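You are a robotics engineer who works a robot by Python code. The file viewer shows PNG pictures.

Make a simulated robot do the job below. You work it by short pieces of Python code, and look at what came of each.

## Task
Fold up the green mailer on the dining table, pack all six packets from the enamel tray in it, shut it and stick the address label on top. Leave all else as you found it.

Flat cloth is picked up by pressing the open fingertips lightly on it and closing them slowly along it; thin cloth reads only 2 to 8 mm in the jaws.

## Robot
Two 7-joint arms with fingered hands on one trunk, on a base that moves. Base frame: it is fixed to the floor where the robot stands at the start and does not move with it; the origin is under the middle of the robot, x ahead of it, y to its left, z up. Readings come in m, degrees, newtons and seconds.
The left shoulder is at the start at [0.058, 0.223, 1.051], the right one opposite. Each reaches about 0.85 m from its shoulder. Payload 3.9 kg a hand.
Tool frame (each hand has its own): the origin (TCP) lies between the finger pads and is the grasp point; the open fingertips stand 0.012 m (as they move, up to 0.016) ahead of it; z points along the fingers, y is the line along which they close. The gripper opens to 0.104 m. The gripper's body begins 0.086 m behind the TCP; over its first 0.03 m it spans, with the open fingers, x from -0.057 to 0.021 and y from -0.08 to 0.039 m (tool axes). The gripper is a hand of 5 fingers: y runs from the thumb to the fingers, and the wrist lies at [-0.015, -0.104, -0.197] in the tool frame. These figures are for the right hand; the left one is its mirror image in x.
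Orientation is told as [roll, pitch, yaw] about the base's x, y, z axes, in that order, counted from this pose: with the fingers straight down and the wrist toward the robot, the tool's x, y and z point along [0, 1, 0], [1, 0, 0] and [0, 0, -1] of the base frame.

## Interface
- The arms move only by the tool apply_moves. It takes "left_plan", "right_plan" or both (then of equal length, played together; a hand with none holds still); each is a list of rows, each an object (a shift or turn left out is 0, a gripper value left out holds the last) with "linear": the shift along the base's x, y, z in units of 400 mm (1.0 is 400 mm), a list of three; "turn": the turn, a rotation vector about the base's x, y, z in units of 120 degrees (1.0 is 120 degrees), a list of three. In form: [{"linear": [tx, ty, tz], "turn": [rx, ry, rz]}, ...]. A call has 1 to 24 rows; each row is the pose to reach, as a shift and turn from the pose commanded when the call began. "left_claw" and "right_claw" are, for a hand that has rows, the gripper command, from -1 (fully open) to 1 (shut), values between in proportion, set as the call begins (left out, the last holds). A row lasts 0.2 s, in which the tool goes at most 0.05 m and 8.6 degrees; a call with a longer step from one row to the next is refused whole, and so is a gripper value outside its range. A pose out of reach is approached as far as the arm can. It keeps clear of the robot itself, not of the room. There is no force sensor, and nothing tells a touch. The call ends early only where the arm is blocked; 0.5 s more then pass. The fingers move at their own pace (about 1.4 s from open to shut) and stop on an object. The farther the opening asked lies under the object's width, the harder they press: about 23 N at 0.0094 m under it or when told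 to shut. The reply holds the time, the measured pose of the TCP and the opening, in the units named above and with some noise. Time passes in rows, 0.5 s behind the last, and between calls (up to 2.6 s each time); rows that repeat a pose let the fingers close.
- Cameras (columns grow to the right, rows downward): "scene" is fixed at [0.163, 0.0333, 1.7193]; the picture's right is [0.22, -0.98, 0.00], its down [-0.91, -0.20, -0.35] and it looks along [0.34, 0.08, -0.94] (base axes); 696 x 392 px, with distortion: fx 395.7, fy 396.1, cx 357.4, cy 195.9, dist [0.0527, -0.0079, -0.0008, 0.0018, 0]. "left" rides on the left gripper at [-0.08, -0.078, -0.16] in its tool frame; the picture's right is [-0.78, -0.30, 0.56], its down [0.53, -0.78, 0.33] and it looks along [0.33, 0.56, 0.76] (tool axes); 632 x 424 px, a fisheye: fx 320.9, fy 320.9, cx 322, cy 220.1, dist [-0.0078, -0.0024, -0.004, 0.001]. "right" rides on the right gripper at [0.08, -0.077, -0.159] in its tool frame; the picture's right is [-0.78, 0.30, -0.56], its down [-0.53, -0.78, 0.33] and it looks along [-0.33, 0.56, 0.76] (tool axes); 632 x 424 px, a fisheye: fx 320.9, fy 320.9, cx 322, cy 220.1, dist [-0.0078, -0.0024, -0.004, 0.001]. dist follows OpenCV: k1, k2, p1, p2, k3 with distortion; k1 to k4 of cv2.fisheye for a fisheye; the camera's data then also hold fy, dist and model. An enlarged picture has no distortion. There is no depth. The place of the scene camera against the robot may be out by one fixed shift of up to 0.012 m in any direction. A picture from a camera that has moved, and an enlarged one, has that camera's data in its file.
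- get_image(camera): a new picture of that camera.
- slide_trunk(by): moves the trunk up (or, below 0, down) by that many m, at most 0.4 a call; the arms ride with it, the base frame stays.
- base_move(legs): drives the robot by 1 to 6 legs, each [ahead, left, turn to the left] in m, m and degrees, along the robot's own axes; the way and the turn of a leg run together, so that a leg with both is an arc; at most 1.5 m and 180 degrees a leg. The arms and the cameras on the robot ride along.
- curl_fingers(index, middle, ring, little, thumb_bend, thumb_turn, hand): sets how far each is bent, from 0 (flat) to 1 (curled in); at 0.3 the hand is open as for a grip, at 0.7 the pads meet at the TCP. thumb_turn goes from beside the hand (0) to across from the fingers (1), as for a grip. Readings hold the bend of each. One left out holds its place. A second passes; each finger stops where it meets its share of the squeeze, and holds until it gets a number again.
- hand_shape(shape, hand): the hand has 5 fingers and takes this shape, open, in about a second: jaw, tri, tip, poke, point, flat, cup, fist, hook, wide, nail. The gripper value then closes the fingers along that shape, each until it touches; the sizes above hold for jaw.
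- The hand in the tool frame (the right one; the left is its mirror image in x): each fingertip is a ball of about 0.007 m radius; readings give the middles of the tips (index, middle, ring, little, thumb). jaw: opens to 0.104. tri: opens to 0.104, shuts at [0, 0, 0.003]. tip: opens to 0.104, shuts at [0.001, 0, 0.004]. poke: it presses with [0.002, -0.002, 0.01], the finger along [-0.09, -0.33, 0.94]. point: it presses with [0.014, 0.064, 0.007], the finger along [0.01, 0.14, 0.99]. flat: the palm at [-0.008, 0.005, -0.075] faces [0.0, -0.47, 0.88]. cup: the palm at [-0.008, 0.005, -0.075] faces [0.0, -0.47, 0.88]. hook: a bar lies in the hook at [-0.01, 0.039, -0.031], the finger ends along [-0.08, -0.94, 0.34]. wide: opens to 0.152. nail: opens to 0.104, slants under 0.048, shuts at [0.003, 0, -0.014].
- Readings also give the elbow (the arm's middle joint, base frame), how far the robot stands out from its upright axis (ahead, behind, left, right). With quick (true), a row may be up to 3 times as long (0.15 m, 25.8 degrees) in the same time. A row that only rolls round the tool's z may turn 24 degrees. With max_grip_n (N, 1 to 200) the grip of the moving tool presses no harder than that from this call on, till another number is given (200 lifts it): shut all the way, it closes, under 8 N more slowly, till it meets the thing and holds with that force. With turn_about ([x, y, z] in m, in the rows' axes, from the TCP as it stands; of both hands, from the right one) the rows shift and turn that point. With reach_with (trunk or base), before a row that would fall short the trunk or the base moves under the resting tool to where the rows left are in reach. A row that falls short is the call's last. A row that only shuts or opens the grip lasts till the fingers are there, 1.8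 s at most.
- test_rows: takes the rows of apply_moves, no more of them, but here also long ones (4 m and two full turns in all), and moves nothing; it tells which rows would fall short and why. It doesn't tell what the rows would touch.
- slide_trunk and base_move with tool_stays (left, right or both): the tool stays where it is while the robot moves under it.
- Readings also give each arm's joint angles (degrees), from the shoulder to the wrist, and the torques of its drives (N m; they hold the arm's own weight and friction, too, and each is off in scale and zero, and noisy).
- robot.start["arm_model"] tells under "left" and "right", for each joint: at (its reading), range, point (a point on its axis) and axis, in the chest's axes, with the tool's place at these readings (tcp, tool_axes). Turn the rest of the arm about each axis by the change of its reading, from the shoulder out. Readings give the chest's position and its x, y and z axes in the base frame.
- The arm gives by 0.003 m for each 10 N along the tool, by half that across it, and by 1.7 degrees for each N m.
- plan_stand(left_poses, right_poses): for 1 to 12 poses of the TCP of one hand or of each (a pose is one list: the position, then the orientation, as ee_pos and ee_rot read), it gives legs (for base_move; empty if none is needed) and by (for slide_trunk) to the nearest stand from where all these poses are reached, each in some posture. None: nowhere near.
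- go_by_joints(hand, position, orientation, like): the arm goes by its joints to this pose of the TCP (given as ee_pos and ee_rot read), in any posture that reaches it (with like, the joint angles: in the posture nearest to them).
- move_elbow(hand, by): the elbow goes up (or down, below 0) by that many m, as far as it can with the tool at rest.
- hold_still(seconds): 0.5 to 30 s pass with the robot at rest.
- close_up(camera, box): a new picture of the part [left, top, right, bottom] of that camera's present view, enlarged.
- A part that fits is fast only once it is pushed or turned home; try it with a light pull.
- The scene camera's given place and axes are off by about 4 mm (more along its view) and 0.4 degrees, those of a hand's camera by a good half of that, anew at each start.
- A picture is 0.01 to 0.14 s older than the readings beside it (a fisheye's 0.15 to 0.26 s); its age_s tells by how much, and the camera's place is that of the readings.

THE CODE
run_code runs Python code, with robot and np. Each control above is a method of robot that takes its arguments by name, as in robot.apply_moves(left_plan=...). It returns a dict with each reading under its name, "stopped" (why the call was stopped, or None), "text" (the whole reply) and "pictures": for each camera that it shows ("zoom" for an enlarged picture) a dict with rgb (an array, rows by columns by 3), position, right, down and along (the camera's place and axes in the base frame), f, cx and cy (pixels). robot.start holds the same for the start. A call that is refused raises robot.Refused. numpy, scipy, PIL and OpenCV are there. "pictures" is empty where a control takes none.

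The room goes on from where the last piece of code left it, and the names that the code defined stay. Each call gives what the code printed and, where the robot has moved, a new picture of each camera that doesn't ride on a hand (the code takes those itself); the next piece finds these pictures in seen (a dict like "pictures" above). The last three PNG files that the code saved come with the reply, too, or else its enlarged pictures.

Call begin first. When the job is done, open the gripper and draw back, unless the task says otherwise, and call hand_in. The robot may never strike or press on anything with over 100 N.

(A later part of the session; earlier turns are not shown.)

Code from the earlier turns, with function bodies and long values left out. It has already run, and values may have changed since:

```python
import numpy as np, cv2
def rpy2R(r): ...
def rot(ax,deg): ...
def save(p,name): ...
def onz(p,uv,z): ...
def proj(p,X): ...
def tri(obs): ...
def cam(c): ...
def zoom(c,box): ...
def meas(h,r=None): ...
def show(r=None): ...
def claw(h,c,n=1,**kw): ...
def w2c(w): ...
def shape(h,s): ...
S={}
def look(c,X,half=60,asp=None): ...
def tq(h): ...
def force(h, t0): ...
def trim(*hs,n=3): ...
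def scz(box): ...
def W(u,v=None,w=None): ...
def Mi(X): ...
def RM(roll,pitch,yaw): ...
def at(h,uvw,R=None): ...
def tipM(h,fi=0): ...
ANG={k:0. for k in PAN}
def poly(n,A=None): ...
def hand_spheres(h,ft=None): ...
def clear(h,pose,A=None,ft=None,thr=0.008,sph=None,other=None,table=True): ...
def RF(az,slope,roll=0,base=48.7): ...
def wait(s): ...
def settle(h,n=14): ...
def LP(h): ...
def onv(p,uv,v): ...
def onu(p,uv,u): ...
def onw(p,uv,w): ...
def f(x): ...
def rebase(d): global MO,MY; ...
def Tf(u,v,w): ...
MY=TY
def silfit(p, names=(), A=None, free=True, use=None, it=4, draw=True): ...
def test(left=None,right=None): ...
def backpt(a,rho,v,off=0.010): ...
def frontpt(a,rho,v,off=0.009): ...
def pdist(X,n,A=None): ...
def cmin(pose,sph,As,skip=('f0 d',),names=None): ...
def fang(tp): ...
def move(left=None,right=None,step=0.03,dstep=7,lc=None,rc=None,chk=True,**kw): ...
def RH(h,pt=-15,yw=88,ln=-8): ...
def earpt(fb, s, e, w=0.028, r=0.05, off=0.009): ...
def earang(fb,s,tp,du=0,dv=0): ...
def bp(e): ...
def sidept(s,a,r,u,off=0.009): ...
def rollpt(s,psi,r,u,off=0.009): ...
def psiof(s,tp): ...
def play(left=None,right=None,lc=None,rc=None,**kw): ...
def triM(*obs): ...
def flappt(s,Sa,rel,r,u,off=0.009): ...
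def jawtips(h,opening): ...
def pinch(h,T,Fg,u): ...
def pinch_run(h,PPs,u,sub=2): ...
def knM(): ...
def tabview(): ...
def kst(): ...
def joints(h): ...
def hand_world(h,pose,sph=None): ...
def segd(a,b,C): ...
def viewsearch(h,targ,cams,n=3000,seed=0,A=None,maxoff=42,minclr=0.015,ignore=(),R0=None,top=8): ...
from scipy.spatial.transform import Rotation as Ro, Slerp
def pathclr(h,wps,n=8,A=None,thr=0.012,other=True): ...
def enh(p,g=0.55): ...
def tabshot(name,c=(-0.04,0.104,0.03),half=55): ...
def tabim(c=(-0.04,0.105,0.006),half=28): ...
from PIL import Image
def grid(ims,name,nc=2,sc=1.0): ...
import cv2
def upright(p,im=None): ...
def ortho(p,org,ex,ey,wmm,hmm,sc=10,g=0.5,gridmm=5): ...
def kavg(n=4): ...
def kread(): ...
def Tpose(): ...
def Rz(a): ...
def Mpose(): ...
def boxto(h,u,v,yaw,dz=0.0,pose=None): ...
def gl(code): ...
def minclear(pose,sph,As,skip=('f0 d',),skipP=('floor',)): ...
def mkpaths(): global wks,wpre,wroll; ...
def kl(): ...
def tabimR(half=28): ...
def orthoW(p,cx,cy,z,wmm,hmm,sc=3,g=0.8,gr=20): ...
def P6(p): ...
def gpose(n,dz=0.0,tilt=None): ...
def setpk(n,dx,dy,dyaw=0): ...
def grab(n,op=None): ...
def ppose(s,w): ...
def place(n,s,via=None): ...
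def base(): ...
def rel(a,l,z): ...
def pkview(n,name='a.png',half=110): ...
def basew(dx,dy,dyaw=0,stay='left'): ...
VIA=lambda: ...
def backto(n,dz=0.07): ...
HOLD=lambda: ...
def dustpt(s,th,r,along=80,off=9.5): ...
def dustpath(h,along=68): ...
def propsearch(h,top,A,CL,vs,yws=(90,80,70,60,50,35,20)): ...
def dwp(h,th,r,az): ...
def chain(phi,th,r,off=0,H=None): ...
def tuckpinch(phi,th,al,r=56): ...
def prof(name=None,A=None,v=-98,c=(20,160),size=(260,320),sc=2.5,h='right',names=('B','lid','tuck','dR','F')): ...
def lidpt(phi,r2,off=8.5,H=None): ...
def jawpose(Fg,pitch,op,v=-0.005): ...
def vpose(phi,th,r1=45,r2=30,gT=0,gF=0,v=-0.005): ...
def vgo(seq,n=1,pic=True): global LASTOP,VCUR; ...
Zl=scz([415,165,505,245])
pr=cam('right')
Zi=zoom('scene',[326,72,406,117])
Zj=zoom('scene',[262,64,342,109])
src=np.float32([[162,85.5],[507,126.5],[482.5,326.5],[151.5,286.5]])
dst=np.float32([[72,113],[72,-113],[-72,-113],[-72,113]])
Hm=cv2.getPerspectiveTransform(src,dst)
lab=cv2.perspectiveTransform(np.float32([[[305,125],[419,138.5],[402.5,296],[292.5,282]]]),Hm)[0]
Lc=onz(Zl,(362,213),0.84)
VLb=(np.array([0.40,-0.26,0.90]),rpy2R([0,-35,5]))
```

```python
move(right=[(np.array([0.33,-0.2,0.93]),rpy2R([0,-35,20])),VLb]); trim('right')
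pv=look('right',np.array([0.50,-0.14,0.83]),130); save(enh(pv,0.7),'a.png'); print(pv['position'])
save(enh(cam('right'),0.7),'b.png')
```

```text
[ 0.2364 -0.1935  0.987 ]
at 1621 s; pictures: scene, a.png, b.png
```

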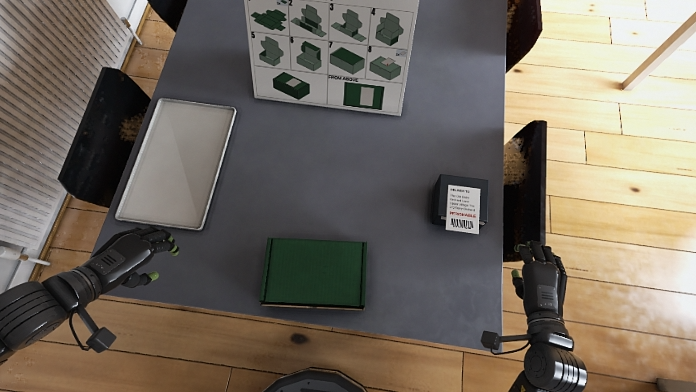

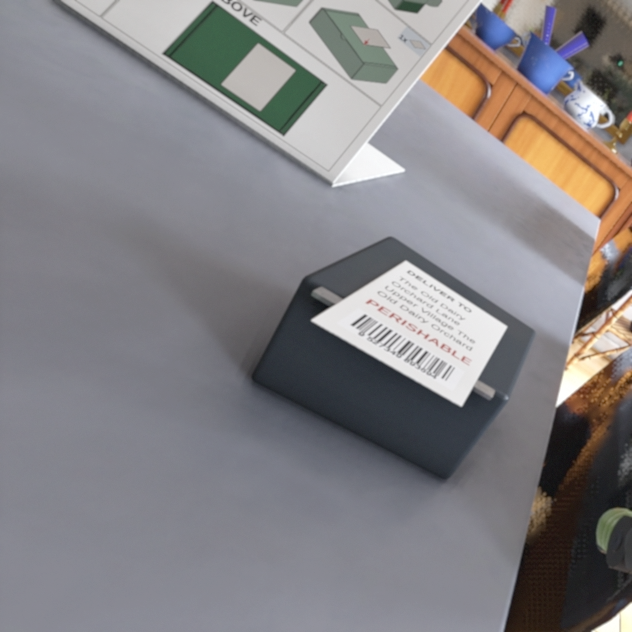

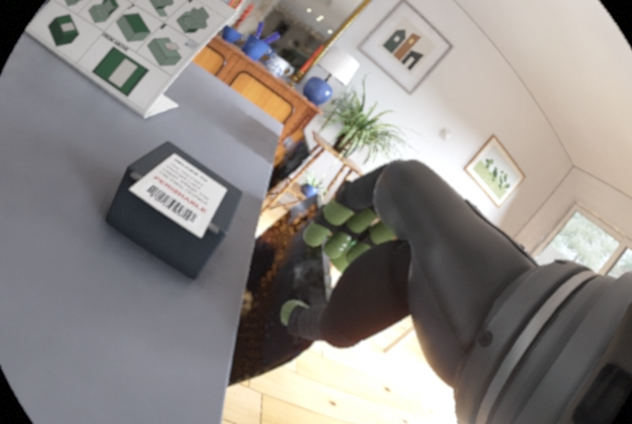

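```python
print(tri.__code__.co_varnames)
pts={'NL':((279,314),(310.5,320)),'NR':((438.5,335),(462,406.5)),'FR':((445,115),(507,326.5)),'FL':((292.5,96),(404,260.5)),
     'barL':((256.5,264),(311,295)),'barR':((464,290),(491,400)),'dTL':((243,243),(305,280)),'dTR':((481,273),(508,397)),'dBL':((213,284),(252,378))}
LB={}
for k,(a,b) in pts.items():
    r_=tri([(Zl,a),(pv,b)]); LB[k]=r_[0] if isinstance(r_,tuple) else r_; print(k,r_)
print(np.linalg.norm(LB['NL']-LB['NR']),np.linalg.norm(LB['FL']-LB['FR']),np.linalg.norm(LB['NL']-LB['FL']),np.linalg.norm(LB['NR']-LB['FR']))
```

```text
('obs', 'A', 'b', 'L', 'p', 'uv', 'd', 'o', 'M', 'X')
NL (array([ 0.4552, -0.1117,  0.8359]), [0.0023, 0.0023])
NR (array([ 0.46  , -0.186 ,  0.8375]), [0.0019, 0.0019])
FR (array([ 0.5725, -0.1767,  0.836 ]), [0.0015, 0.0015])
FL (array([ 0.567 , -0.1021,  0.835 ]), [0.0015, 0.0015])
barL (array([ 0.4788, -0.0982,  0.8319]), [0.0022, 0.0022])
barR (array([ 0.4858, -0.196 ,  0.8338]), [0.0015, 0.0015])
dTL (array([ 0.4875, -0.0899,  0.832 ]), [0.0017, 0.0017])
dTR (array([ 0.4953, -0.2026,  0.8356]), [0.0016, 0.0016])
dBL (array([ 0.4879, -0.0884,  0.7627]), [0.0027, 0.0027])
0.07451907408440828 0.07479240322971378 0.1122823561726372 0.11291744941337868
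at 1621 s; pictures: none, as the robot has not moved
```

```python
LN=(LB['NL']+LB['NR'])/2; LN[2]=0.836; LY=4.8
def labpose(depth,dz=0.0,pitch=-66,dy=0.008):
    R_=rot('z',LY)@rpy2R([0,pitch,0])
    return (LN+rot('z',LY)@np.array([depth,dy,dz])-R_@np.array([0,0,0.0035]),R_)
for op in (0.03,0.003):
    C,r_,nm=hand_spheres('right',jawtips('right',op)); p_,R_=labpose(0.011)
    X=(p_+C@R_.T-LN)@rot('z',LY)
    print(op,'table',np.round(((X[:,2]+0.077)-r_).min(),3),nm[((X[:,2])-r_).argmin()])
    for x,rr,n in zip(X,r_,nm):
        if n in('th d','th m','f0 d'): print('   ',n,np.round(x*1000),round(rr*1000))
Zs=scz([200,200,420,330]); Image.fromarray(ortho(Zs,(0,0,85),(0,-1,0),(1,0,0),320,220,3,0.7,20)).save('a.png')
def place_pose(tilt,dz=0):
    c=np.array([56.3-101.5*np.cos(np.radians(tilt)),86+101.5*np.sin(np.radians(tilt))+dz])/1000; R_=RM(0,tilt-90,0)
    return (W(c[0],-0.0196+0.008,c[1])-R_@np.array([0,0,0.0035]),R_)
seq=[labpose(-0.06,0.03),labpose(0.011),labpose(-0.03,0.06),place_pose(25,60),place_pose(25)]
print(test(right=seq)); print(joints('right'))
```

```text
0.03 table 0.018 wrist
    f0 d [ 5. 13. 34.] 8
    f0 d [10. 13. 29.] 8
    f0 d [15. 13. 24.] 8
    f0 d [20. 14. 19.] 8
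    th m [-66.  16.  -7.] 10
    th m [-55.  15. -11.] 10
    th m [-44.  14. -14.] 10
    th m [-33.  13. -17.] 10
    th m [-23.  12. -21.] 10
    th d [-23.  12. -21.] 8
    th d [-15.  11. -21.] 8
    th d [ -7.   9. -21.] 8
    th d [  1.   8. -21.] 8
0.003 table 0.018 wrist
    f0 d [-1. 13. 22.] 8
    f0 d [ 5. 14. 18.] 8
    f0 d [10. 14. 14.] 8
    f0 d [16. 14. 10.] 8
    th m [-63.  16.  -4.] 10
    th m [-52.  15.  -6.] 10
    th m [-41.  14.  -8.] 10
    th m [-29.  13. -11.] 10
    th m [-18.  12. -13.] 10
    th d [-18.  12. -13.] 8
    th d [-10.  11. -13.] 8
    th d [ -3.  10. -12.] 8
    th d [  5.   8. -11.] 8
every row is in reach
[  17.1   19.1   25.7  106.3 -142.8   57.5  160. ]
at 1621 s; pictures: scene, a.png
```

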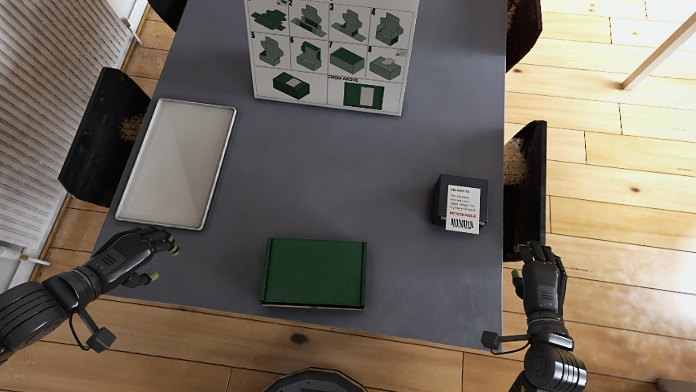

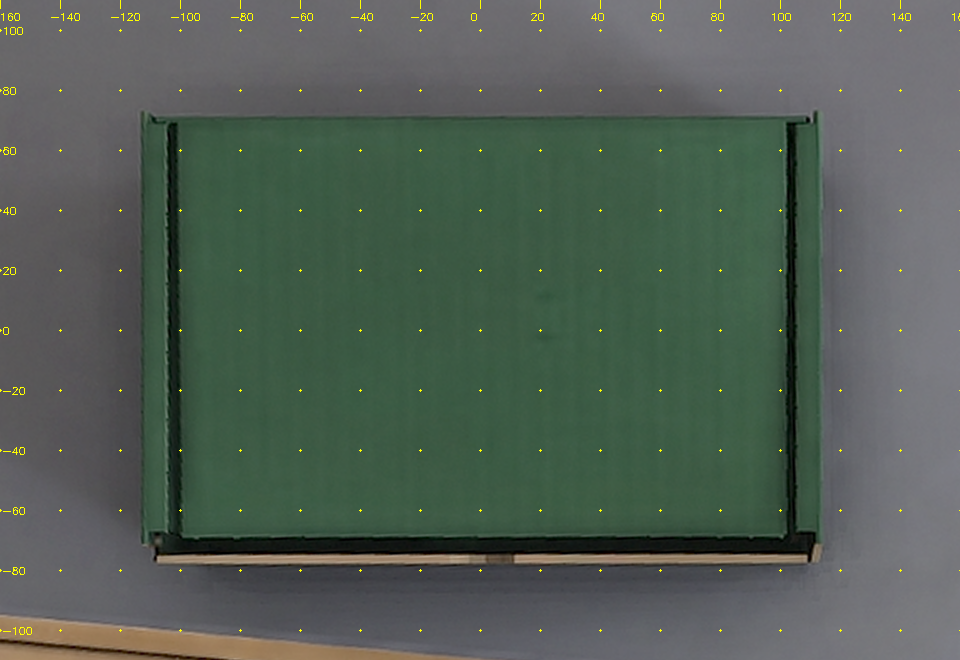

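```python
PIT=-62
move(right=[labpose(-0.07,0.04,PIT)],rc=w2c(0.032)); trim('right'); show()
move(right=[labpose(-0.04,0.0,PIT)],step=0.01); trim('right')
t0=tq('right')
move(right=[labpose(-0.012,0.0,PIT)],step=0.006)
pv2=look('right',LN+np.array([0.03,0,0]),100); save(enh(pv2,0.7),'a.png')
Zl2=scz([415,165,505,265]); save(Zl2,'b.png'); show()
```

```text
left [0.2276 0.4349 0.96  ] [-0.1, -9.9, -20.1] w 0.0416 err [0.1 2.2 1. ] 0.2 q [73.3, 79.8, -66.9, 122.6, 73.3, -49.5, 20.9] elb [-0.1511, 0.6556, 1.1156]
right [ 0.3838 -0.1491  0.8761] [-0.2, -62.1, 5.0] w 0.0316 err [ 0.  0. -0.] 0.0 q [1.4, 8.7, 11.7, 107.2, -124.0, 10.1, 135.1] elb [-0.1325, -0.1659, 0.8112]
t 1624.4 stopped None
left [0.228  0.4347 0.9599] [-0.1, -9.9, -20.1] w 0.0416 err [0.5 2.  0.9] 0.2 q [73.3, 79.8, -66.9, 122.6, 73.3, -49.5, 20.9] elb [-0.1511, 0.6556, 1.1156]
right [ 0.4401 -0.1431  0.8376] [-0.2, -62.0, 4.6] w 0.0319 err [-1.8 -0.9 -0. ] 0.4 q [9.7, 18.3, -1.4, 90.5, -116.4, -4.7, 134.4] elb [-0.08, -0.2102, 0.8297]
t 1628.7 stopped None
at 1629 s; pictures: scene, a.png, b.png
```

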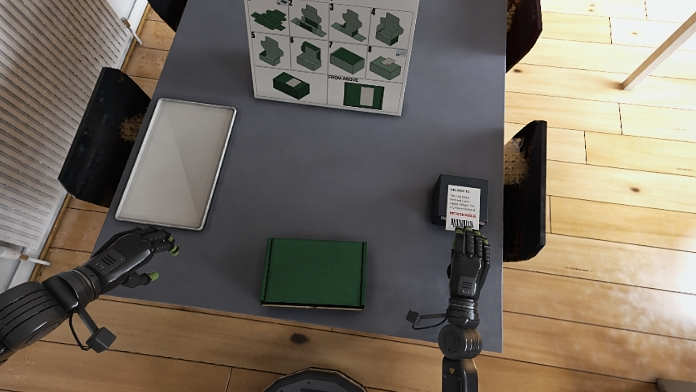

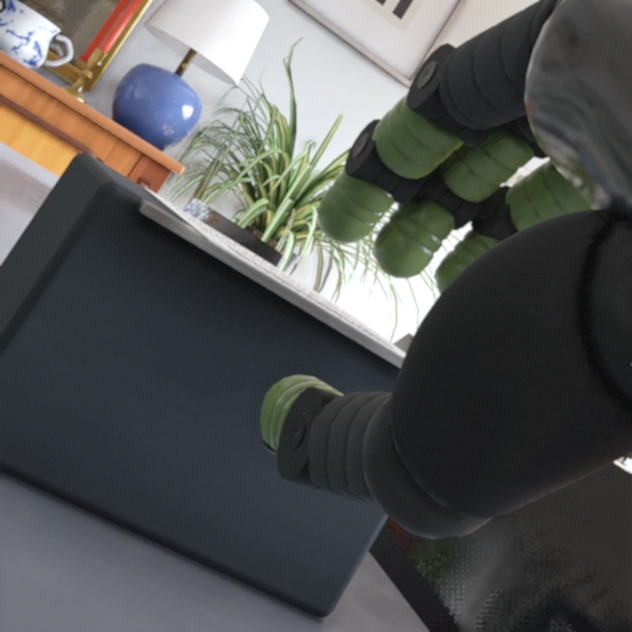

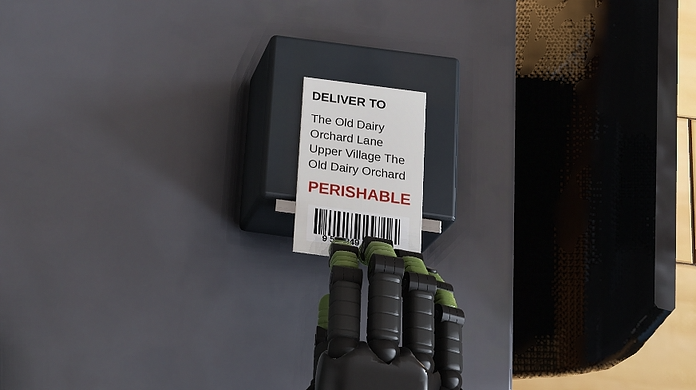

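```python
print(pv2['position'])
S['r']=robot.move_elbow(hand='right',by=0.07); trim('right'); show()
move(right=[labpose(0.0125,0.0,PIT)],step=0.005); trim('right')
ims=[enh(look('right',LN+np.array([0.03,0,0]),100),0.7)['rgb']]
t0=tq('right')
claw('right',w2c(0.012),3); claw('right',1,6,max_grip_n=8)
print(S['r']['right_width'],np.round(force('right',t0),1),np.round(np.array(S['r']['right_fingertips'])*1000,1))
ims.append(enh(look('right',LN+np.array([0.03,0,0]),100),0.7)['rgb'])
grid(ims,'a.png',2); Zl2=scz([415,165,505,265]); save(Zl2,'b.png')
```

```text
[ 0.2595 -0.0774  0.8441]
left [0.2276 0.4346 0.9603] [-0.1, -9.9, -20.1] w 0.0416 err [0.1 1.9 1.3] 0.2 q [73.3, 79.8, -66.9, 122.6, 73.4, -49.5, 20.9] elb [-0.1511, 0.6556, 1.1156]
right [ 0.4404 -0.1428  0.8377] [-0.2, -62.0, 4.6] w 0.0319 err [ 0.  0. -0.] 0.0 q [17.1, 40.7, -30.7, 90.5, -80.4, -29.8, 121.8] elb [-0.0455, -0.3086, 0.8912]
t 1631.7 stopped None
0.0001 [-3.2 -0.4 -1. ] [[  5.3   6.7   4.6]
 [-11.    6.6   3.6]
 [-28.7   3.2   1.3]
 [-42.2   2.6 -11.8]
 [  0.4  -8.6   3.2]]
at 1638 s; pictures: scene, a.png, b.png
```

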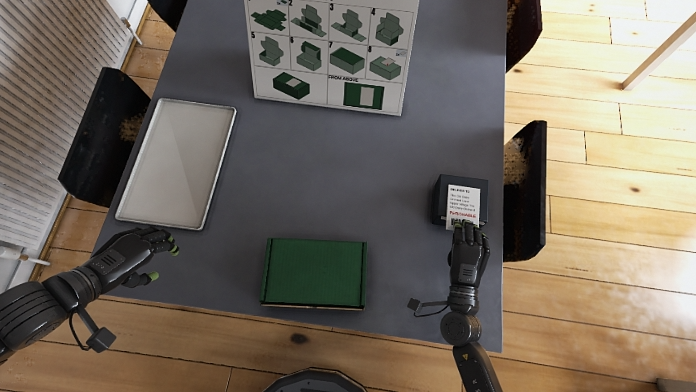

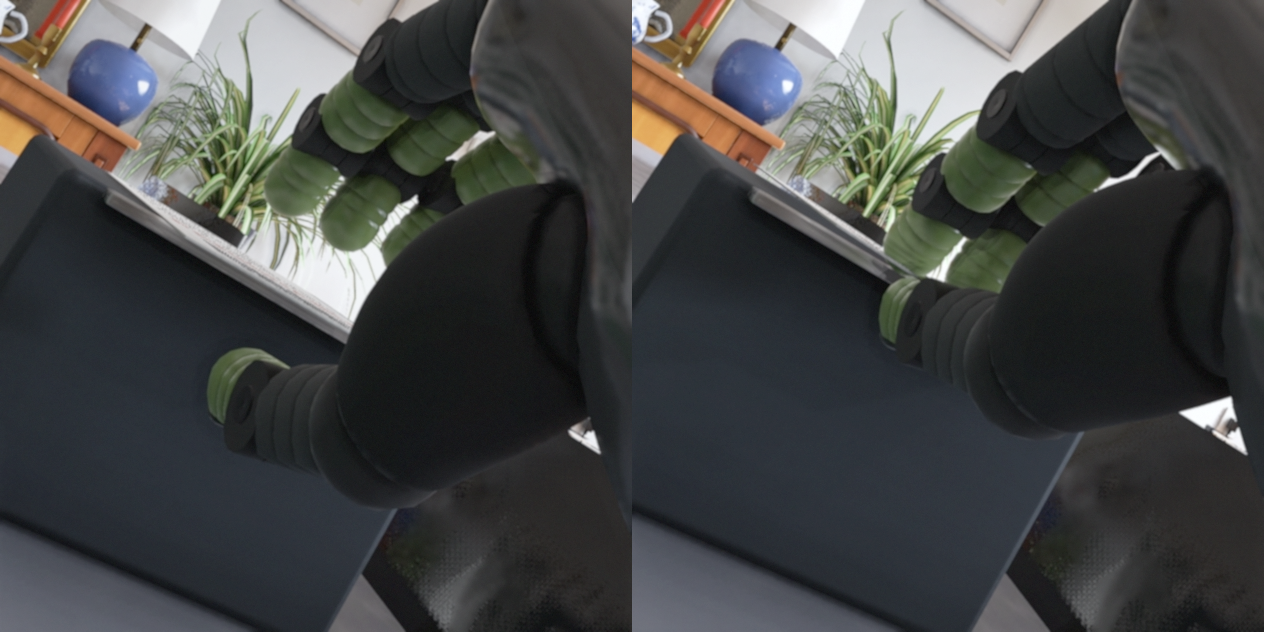

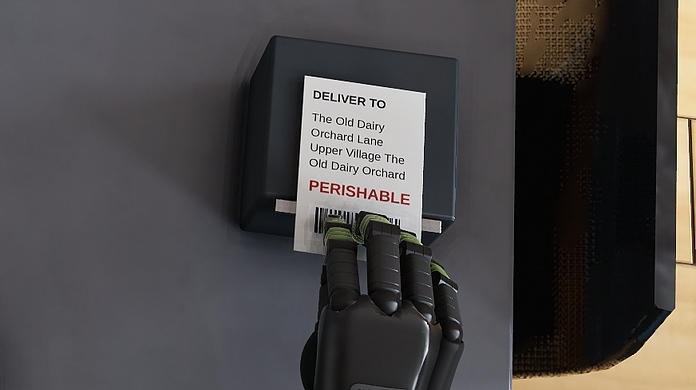

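```python
ims=[];ims2=[]
for dp,dz in [(0.0115,0.012),(0.008,0.03),(0.0,0.06)]:
    move(right=[labpose(dp,dz,PIT)],step=0.004)
    print(np.round((meas('right')[0]-S['right'][0])*1000,1),np.round(force('right',t0),1),S['r']['right_width'])
    ims.append(enh(look('right',S['right'][0]+np.array([0.03,0,-0.01]),110),0.7)['rgb']); ims2.append(scz([415,165,505,265])['rgb'][:,180:520])
grid(ims,'a.png',3,0.7); grid(ims2,'b.png',3)
```

```text
[-1.  -0.7  1.2] [-4.3 -1.3  0.3] 0.0
[-1.7 -1.3  0.4] [-1.4 -0.7  0.2] 0.0
[-1.1 -0.5  0.3] [-4.1 -2.2  0.8] 0.0
at 1643 s; pictures: scene, a.png, b.png
```

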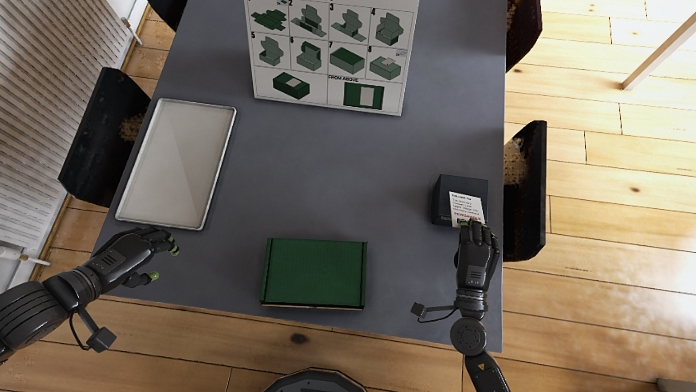

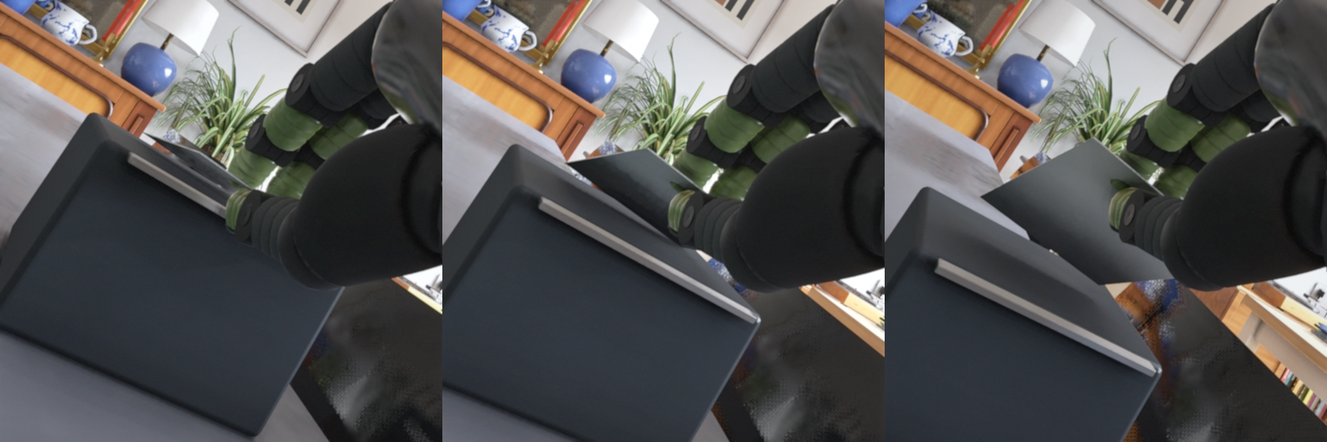

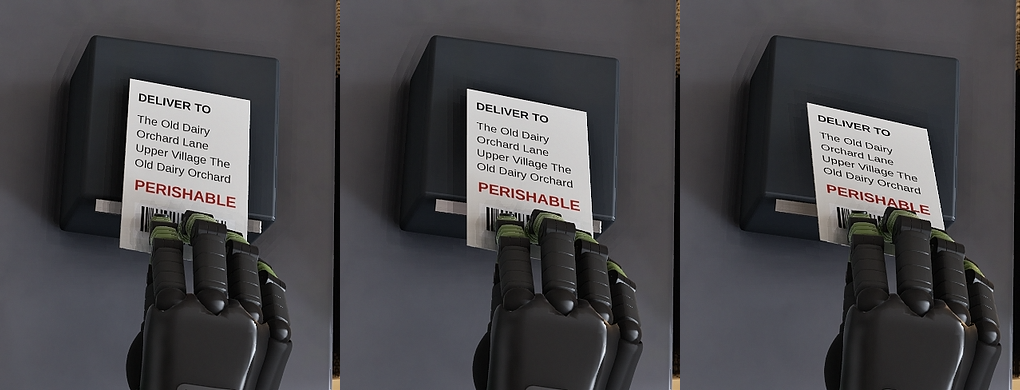

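```python
move(right=[labpose(-0.01,0.09,PIT),labpose(-0.03,0.125,PIT)],step=0.005)
pA=look('right',S['right'][0]+np.array([0.03,0,-0.03]),110); save(enh(pA,0.7),'a.png')
ZA=scz([425,170,525,260]); save(ZA,'b.png'); show()
```

```text
left [0.2276 0.4343 0.9603] [-0.1, -9.9, -20.1] w 0.0416 err [0.1 1.6 1.3] 0.2 q [73.2, 79.8, -67.0, 122.6, 73.3, -49.4, 20.9] elb [-0.1511, 0.6556, 1.1156]
right [ 0.4233 -0.1459  0.9622] [-0.5, -61.7, 5.2] w 0.0 err [-0.6 -2.2 -0.4] 0.4 q [22.2, 54.9, -31.2, 111.2, -43.2, -36.4, 94.8] elb [-0.0383, -0.3679, 0.9549]
t 1646.2 stopped None
at 1646 s; pictures: scene, a.png, b.png
```

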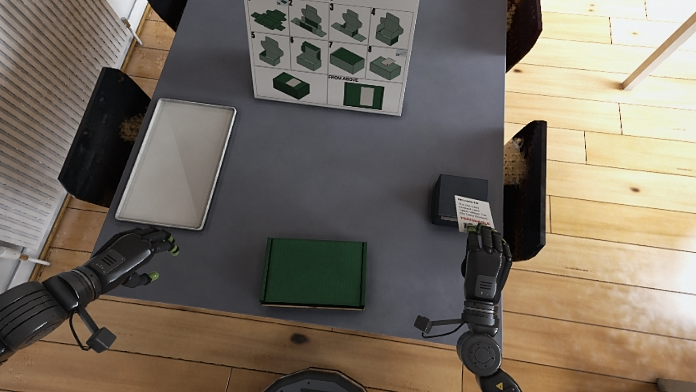

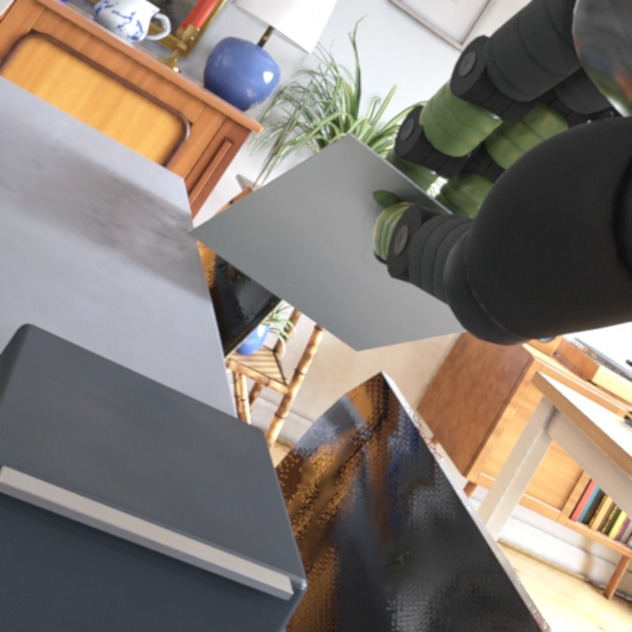

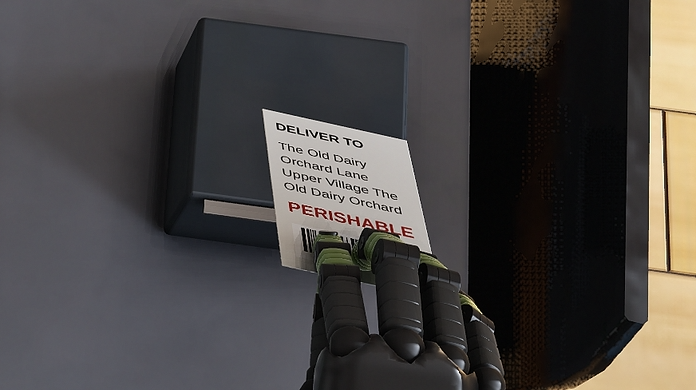

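```python
from scipy.optimize import least_squares
LL,LW=0.1126,0.0747
LC={'FL':np.array([LL/2,LW/2,0]),'FR':np.array([LL/2,-LW/2,0]),'NL':np.array([-LL/2,LW/2,0]),'NR':np.array([-LL/2,-LW/2,0])}
def labfit(obs,x0):
    def res(x):
        R_=Ro.from_rotvec(x[3:]).as_matrix(); out=[]
        for p,k,uv in obs:
            if k in LC:
                X=x[:3]+R_@LC[k]; dist=np.linalg.norm(X-p['position'])
                out+=list((np.ravel(proj(p,X))-uv)*dist/p['f']*1000)
            else:
                A_=x[:3]+R_@LC[k[:2]]; B_=x[:3]+R_@LC[k[2:]]; a,b=np.ravel(proj(p,A_)),np.ravel(proj(p,B_)); n_=np.array([a[1]-b[1],b[0]-a[0]]); n_/=np.linalg.norm(n_)
                out.append((np.array(uv)-a)@n_*np.linalg.norm(A_-p['position'])/p['f']*1000)
        return np.array(out)
    s=least_squares(res,x0); return s.x[:3],Ro.from_rotvec(s.x[3:]).as_matrix(),np.round(s.fun,1)
obs=[(ZA,'FL',(262,108)),(ZA,'FR',(407,140)),(ZA,'NL',(281.5,266)),(ZA,'FRNR',(432,254)),(pA,'FL',(192,231)),(pA,'FR',(358,351)),(pA,'NL',(349,135)),(pA,'FRNR',(463,332))]
x0=np.r_[S['right'][0]+[0.04,0,-0.03],0.2,0.6,0.08]
cL,RLb,e=labfit(obs,x0); print(cL,Ro.from_matrix(RLb).as_euler('xyz',degrees=True),e)
cL2,RLb2,e=labfit(obs[4:],x0); print(cL2,Ro.from_matrix(RLb2).as_euler('xyz',degrees=True),e)
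mp,mR=meas('right'); print('label in tool',mR.T@(cL-mp),np.round(mR.T@RLb,3)); print('tips in label frame',np.round((mp+np.array(S['r']['right_fingertips'])@mR.T-cL)@RLb*1000,1))
print(np.round((mp+np.array(S['r']['right_fingertips'])@mR.T-cL2)@RLb2*1000,1))
```

```text
[ 0.461  -0.1463  0.9406] [ 6.5134 29.1172  5.0594] [ 0.3 -0.4  0.2 -1.  -0.3  0.4 -0.1 -1.8 -0.1  1.2  0.2  0.6 -1.  -1. ]
[ 0.4718 -0.1487  0.9388] [ 7.5086 29.3316  4.8797] [ 0.   0.  -0.  -0.1 -0.  -0.  -0. ]
label in tool [-0.0035 -0.0012  0.0433] [[ 0.007  0.993 -0.114]
 [-0.014  0.115  0.993]
 [ 1.    -0.005  0.015]]
tips in label frame [[-38.8  10.1   5.1]
 [-40.3  -6.8   5.3]
 [-43.2 -22.2   6. ]
 [-55.5 -37.9   6.8]
 [-40.2   3.5  -5.8]]
[[-48.9  12.8   0.8]
 [-50.3  -4.    1.4]
 [-53.2 -19.4   2.3]
 [-65.5 -35.1   3.3]
 [-50.3   6.  -10. ]]
at 1646 s; pictures: none, as the robot has not moved
```

```python
Lt_c=mR.T@(cL-mp); Lt_R=mR.T@RLb
def labat(tau,dz=0.0,du=0.0,dv=0.0):
    RL_=rot('z',MY)@rot('y',tau); far=W(LL/2+du,-0.0196+dv,0.086+dz); c=far-RL_@np.array([LL/2,0,0])
    R_=RL_@Lt_R.T
    return (c-R_@Lt_c,R_)
print(clear('right',labat(17),thr=0.015))
shape('left','poke'); settle('left')
RPn=RH('left',-8,65,-5)
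wl=[at('left',(0.03,0.16,0.19),RPn),at('left',(0.046,0.05,0.17),RPn),at('left',(0.046,-0.0196,0.13),RPn),at('left',(0.046,-0.0196,0.095),RPn)]
print(test(left=wl)); print(clear('left',wl[-1],other=labat(17),thr=0.04))
h0=labat(17,0.05); wr=[((S['right'][0]+h0[0])/2+np.array([0,0,0.02]),Slerp([0,1],Ro.from_matrix([S['right'][1],h0[1]]))(0.5).as_matrix()),h0]
print(test(right=wr+[labat(17)]+[(labat(17)[0]+labat(17)[1]@np.array([0,0,-0.05]),labat(17)[1])]))
```

```text
F/th m:11 lid/th m:14 tuck/th m:15
left [0.71, 0.93, 0.95, 0.96, 1.0, 1.0] [-0.0021  0.0002  0.0037]
every row is in reach
lid/f0 d:5 B/f0 d:19 lid/f0 m:27 B/f0 m:35 other/th m:35 other/th d:37 other/th p:40
every row is in reach
at 1650 s; pictures: scene
```

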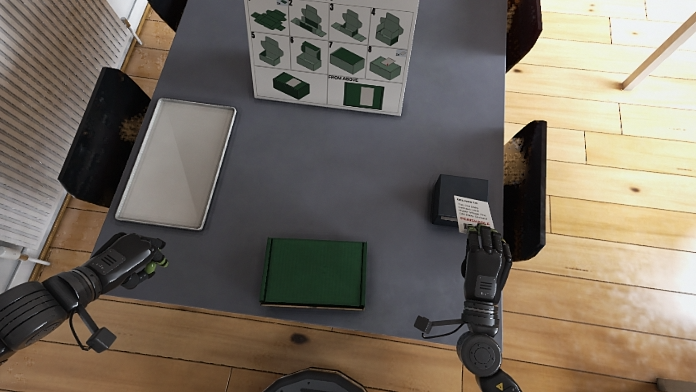

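```python
TAU=15
move(right=wr,step=0.02); move(right=[labat(TAU,0.025)],step=0.008); trim('right'); show()
ZB=scz([250,225,380,325]); pB=look('right',W(0.0,-0.02,0.12),110)
mp,mR=S['right']; c_=mp+mR@Lt_c; R_=mR@Lt_R
def drawlab(p,c_,R_,g=0.8):
    im=enh(p,g)['rgb'].copy(); uv=proj(p,np.array([c_+R_@LC[k] for k in ('FL','FR','NR','NL')]))
    cv2.polylines(im,[np.round(uv*16).astype(np.int32)],True,(255,0,0),1,cv2.LINE_AA,4); return im
Image.fromarray(drawlab(ZB,c_,R_)).save('a.png'); Image.fromarray(drawlab(pB,c_,R_)).save('b.png')
```

```text
left [0.2281 0.4342 0.9589] [-0.1, -9.9, -20.1] w 0.0 err [ 0.6  1.5 -0.1] 0.2 q [73.3, 79.7, -66.9, 122.6, 73.3, -49.5, 21.0] elb [-0.1511, 0.6556, 1.1156]
right [0.2553 0.1376 0.8976] [-25.2, -74.0, 35.5] w 0.0 err [ 0.  0. -0.] 0.0 q [15.0, 21.4, -61.0, 110.7, -92.3, -56.1, 89.8] elb [-0.0623, -0.2093, 0.8299]
t 1657.4 stopped None
at 1657 s; pictures: scene, a.png, b.png
```

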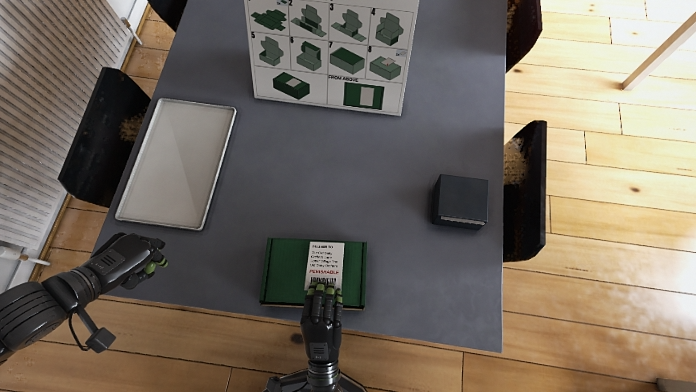

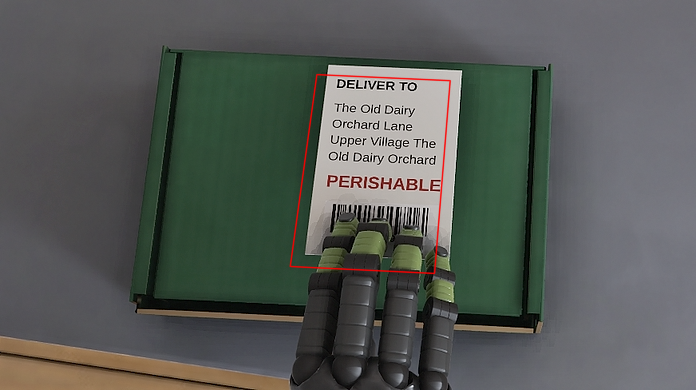

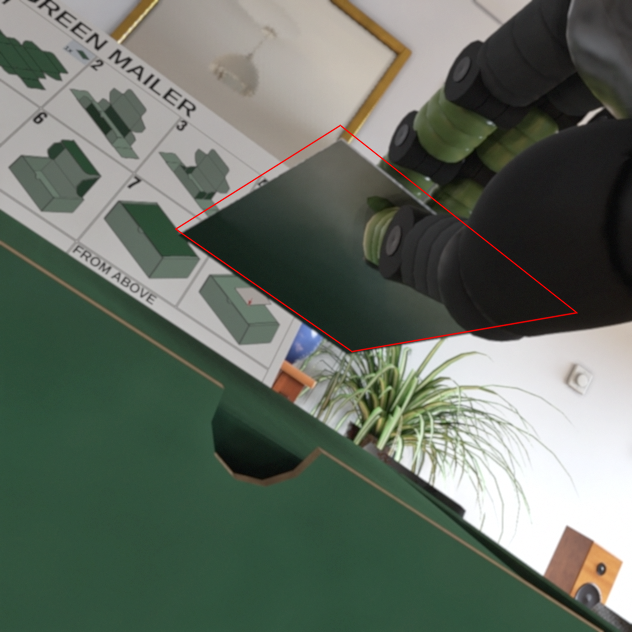

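```python
obs=[(ZB,'FL',(328,65)),(ZB,'FR',(462,70)),(ZB,'NL',(305.5,254)),(ZB,'FRNR',(450,255)),(pB,'FL',(184,232)),(pB,'FR',(354,351)),(pB,'NL',(345,139)),(pB,'FRNR',(466,331))]
x0=np.r_[c_,Ro.from_matrix(R_).as_rotvec()]
for o in (obs,obs[4:]):
    cL,RLb,e=labfit(o,x0); print(np.round(Mi(cL)*1000,1),np.round(Ro.from_matrix(rot('z',-MY)@RLb).as_euler('xyz',degrees=True),1),e, [np.round(Mi(cL+RLb@LC[k])*1000,1) for k in ('FL','FR')])
cL,RLb,e=labfit(obs,x0); print(np.round(Mi(c_)*1000,1))
print(np.round((mp+np.array(S['r']['right_fingertips'])@mR.T-cL)@RLb*1000,1))
```

```text
[  6.1 -25.  128.2] [-1.2 15.6  0.7] [-1.  -0.6 -1.5 -1.5 -1.3  0.1 -1.5  0.5  1.5  1.3  0.3  2.2  0.6 -1.1] [array([ 59.7,  13. , 112.3]), array([ 61. , -61.7, 113.8])]
[  8.8 -23.9 128.2] [-0.4 15.2  0.2] [ 0.1  0.2 -0.1 -0.3 -0.  -0.2 -0.2] [array([ 62.9,  13.6, 113.2]), array([ 63.3, -61.1, 113.7])]
[ -0.6 -19.3 127. ]
[[-45.4  16.3   2. ]
 [-47.    0.8   2.5]
 [-49.6 -16.    2.5]
 [-62.1 -31.5   3. ]
 [-46.7   9.8  -9.4]]
at 1657 s; pictures: none, as the robot has not moved
```

```python
DU,DV=-0.0045,0.006
move(right=[labat(TAU,0.025,DU,DV),labat(TAU,0.004,DU,DV)],step=0.005); trim('right')
ZB=scz([250,225,380,325])
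im=ortho(ZB,(0,0,90),(0,-1,0),(1,0,0),250,170,4,0.8,10)
cv2.rectangle(im,(int((125+19.6-37.35)*4),int((85-56.3)*4)),(int((125+19.6+37.35)*4),int((85+56.3)*4)),(255,0,0),1)
Image.fromarray(im).save('a.png'); save(enh(look('right',W(0.0,-0.02,0.10),110),0.7),'b.png')
```

```text
at 1661 s; pictures: scene, a.png, b.png
```

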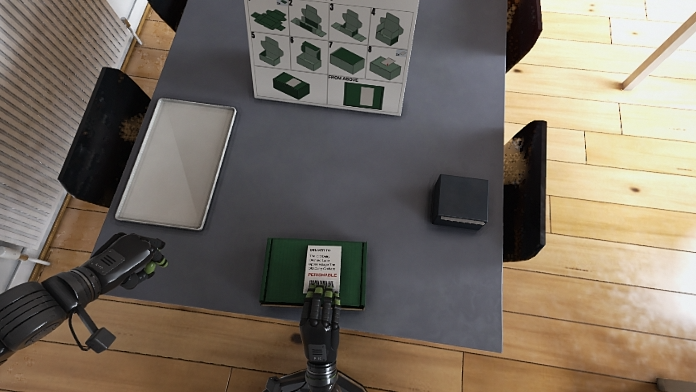

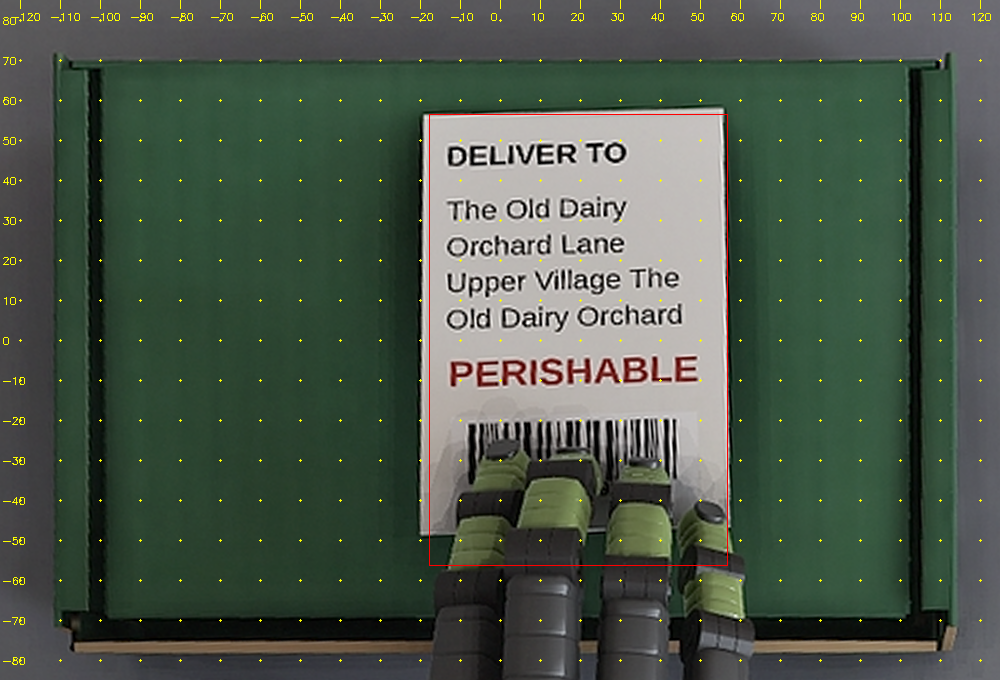

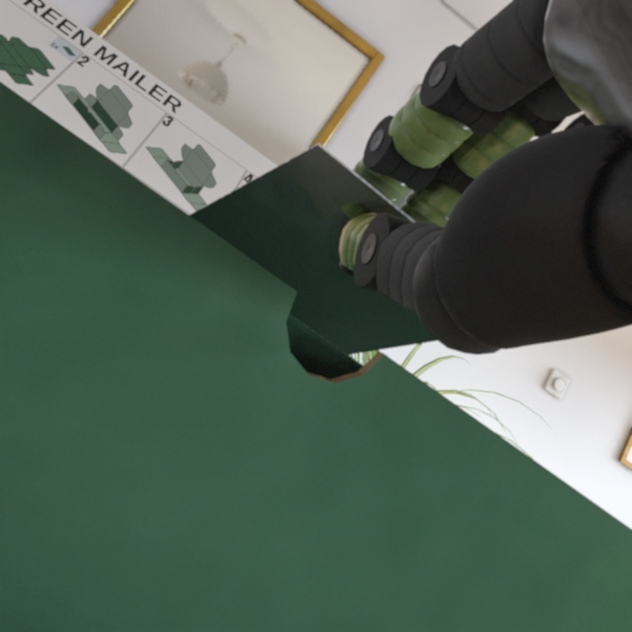

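```python
def labat2(dz,back=0.0,upn=0.0):
    p_,R_=labat(TAU,dz,-0.006,0.0048); c0=W(LL/2,-0.0196,0); dR=rot('z',-1.0)
    p_=c0+dR@(p_-c0); RL_=rot('z',MY-1)@rot('y',TAU)
    return (p_+RL_@np.array([-back,0,upn]),dR@R_)
move(right=[labat2(0.003)],step=0.003); move(left=wl[:3],step=0.02); trim('left','right')
move(right=[labat2(-0.0015)],step=0.0015)
move(left=[at('left',(0.045,-0.0196,0.104),RPn)],step=0.008); trim('left'); tl0=tq('left')
for w in [0.097,0.093,0.090]:
    move(left=[at('left',(0.045,-0.0196,w),RPn)],step=0.002); print(w,tipM('left',0),np.round(force('left',tl0),1))
save(enh(look('left',W(0.0,-0.02,0.10),120),0.8),'a.png')
```

```text
0.097 [ 46.2 -21.9  96.2] [ 1.6 -1.3 -0.6]
0.093 [ 46.5 -21.   94.3] [ 0.  -0.6 -2.5]
0.09 [ 45.8 -21.3  94.6] [ 1.8 -3.1 -7.1]
at 1675 s; pictures: scene, a.png
```

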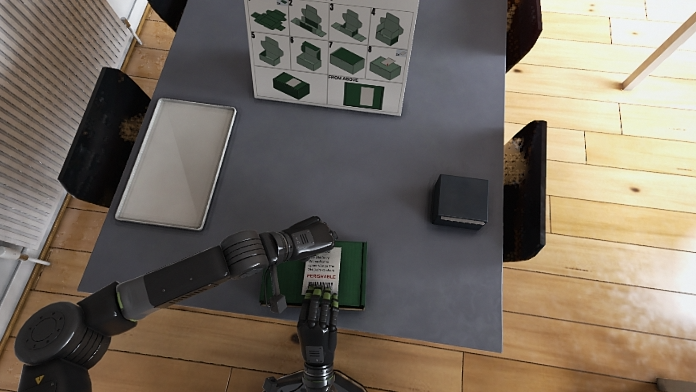

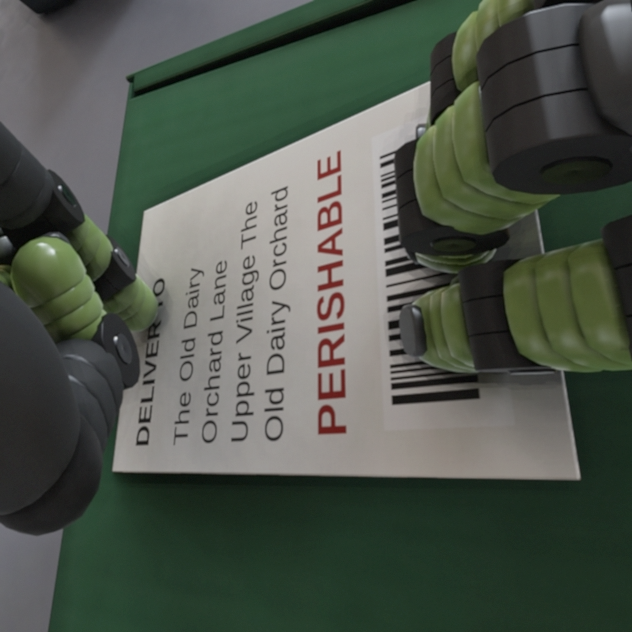

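```python
move(right=[labat2(-0.0015,0,0.002),labat2(-0.0015,0,0.004)],rc=w2c(0.011),step=0.001); claw('right',w2c(0.011),3); print(S['r']['right_width'])
ims=[enh(look('left',W(0.0,-0.02,0.10),120),0.8)['rgb']]
move(right=[labat2(-0.0015,0.014,0.003)],step=0.002)
ims.append(enh(look('left',W(0.0,-0.02,0.10),120),0.8)['rgb'])
move(right=[labat2(-0.0015,0.03,0.003)],step=0.002); print(tipM('left',0),np.round(force('left',tl0),1))
ims.append(enh(look('left',W(0.0,-0.02,0.10),120),0.8)['rgb'])
grid(ims,'a.png',3,0.7)
```

```text
0.011
[ 45.7 -20.4  91.2] [ 0.8 -0.7 -3.5]
at 1681 s; pictures: scene, a.png
```

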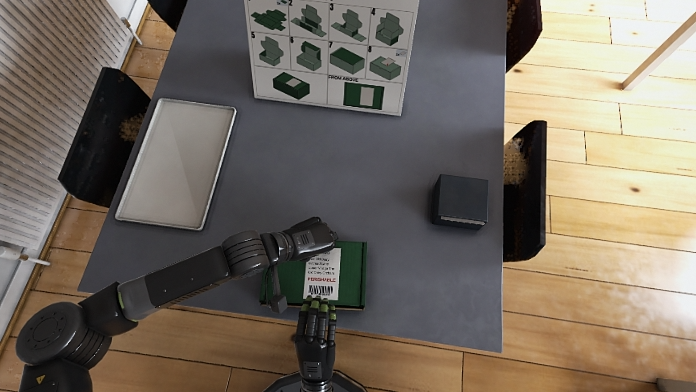

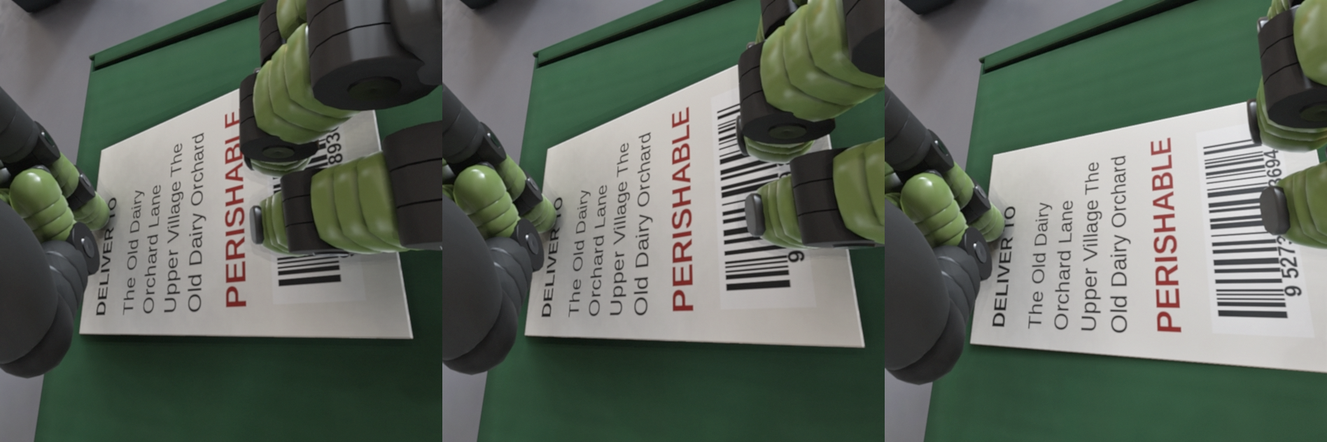

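```python
p_,R_=S['right']
move(right=[(p_+rot('z',MY)@np.array([-0.02,-0.06,0.04]),R_),(W(-0.10,-0.24,0.18),RM(0,-45,30))],rc=w2c(0.05),max_grip_n=200)
def presslab(u,v,F=9.0,hold=1.0):
    top=0.0905-max(0,(0.046-u))*0.045
    move(left=[at('left',(u,v,top+0.012),RPn)],step=0.012); t_=tq('left')
    w=top+0.002
    for k in range(8):
        w-=0.003; move(left=[at('left',(u,v,w),RPn)],step=0.0015); f_=-force('left',t_)[2]
        if f_>F-1.5: break
    wait(hold); print((u,v),round(w,4),tipM('left',0),round(f_,1))
    move(left=[at('left',(u,v,top+0.012),RPn)],step=0.004)
move(left=[at('left',(0.045,-0.0196,0.085),RPn)],step=0.0015); print(tipM('left',0),np.round(force('left',tl0),1)); wait(1)
move(left=[at('left',(0.045,-0.0196,0.105),RPn)],step=0.004)
presslab(0.0,-0.0196,10,1.5)
save(enh(look('left',W(0.0,-0.02,0.085),130),0.8),'a.png')
```

```text
[ 47.4 -24.   91.3] [  3.8  -3.4 -11.3]
(0.0, -0.0196) 0.0844 [  4.5 -21.3  91.4] 11.0
at 1695 s; pictures: scene, a.png
```

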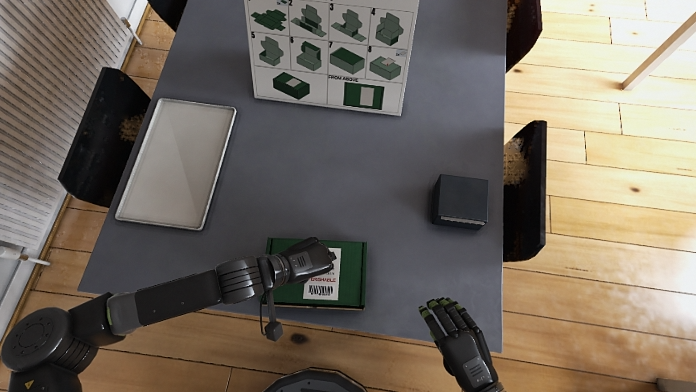

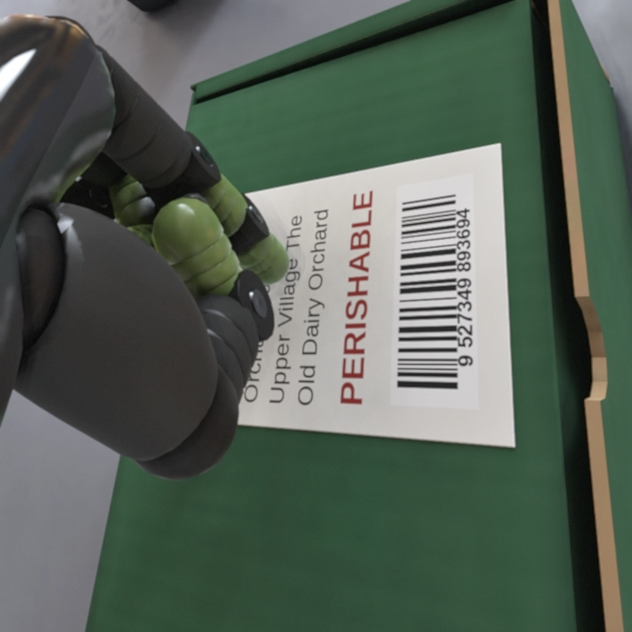

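```python
for u,v in [(0.042,0.005),(0.042,-0.044),(0.0,-0.044),(-0.042,-0.044),(-0.042,-0.0196),(-0.042,0.005),(0.0,0.005)]:
    presslab(u,v,8,0.5)
move(left=[at('left',(0.0,0.05,0.14),RPn),at('left',(0.0,0.22,0.16),RPn)])
ZB=scz([250,225,380,325])
im=ortho(ZB,(0,0,85),(0,-1,0),(1,0,0),250,170,4,0.8,10)
cv2.rectangle(im,(int((125+19.6-37.35)*4),int((85-56.3)*4)),(int((125+19.6+37.35)*4),int((85+56.3)*4)),(255,0,0),1)
Image.fromarray(im).save('a.png'); save(enh(look('right',W(0.0,0.0,0.06),130),0.7),'b.png')
```

```text
(0.042, 0.005) 0.0833 [42.5  2.6 90. ] 9.8
(0.042, -0.044) 0.0863 [ 44.3 -47.1  92.5] 9.9
(0.0, -0.044) 0.0844 [  1.5 -45.4  90.4] 8.4
(-0.042, -0.044) 0.0825 [-41.3 -44.6  88.4] 10.7
(-0.042, -0.0196) 0.0825 [-40.7 -22.2  89.2] 9.6
(-0.042, 0.005) 0.0855 [-41.8   3.2  87.7] 7.0
(0.0, 0.005) 0.0844 [ 0.2  3.5 91.7] 8.5
at 1739 s; pictures: scene, a.png, b.png
```

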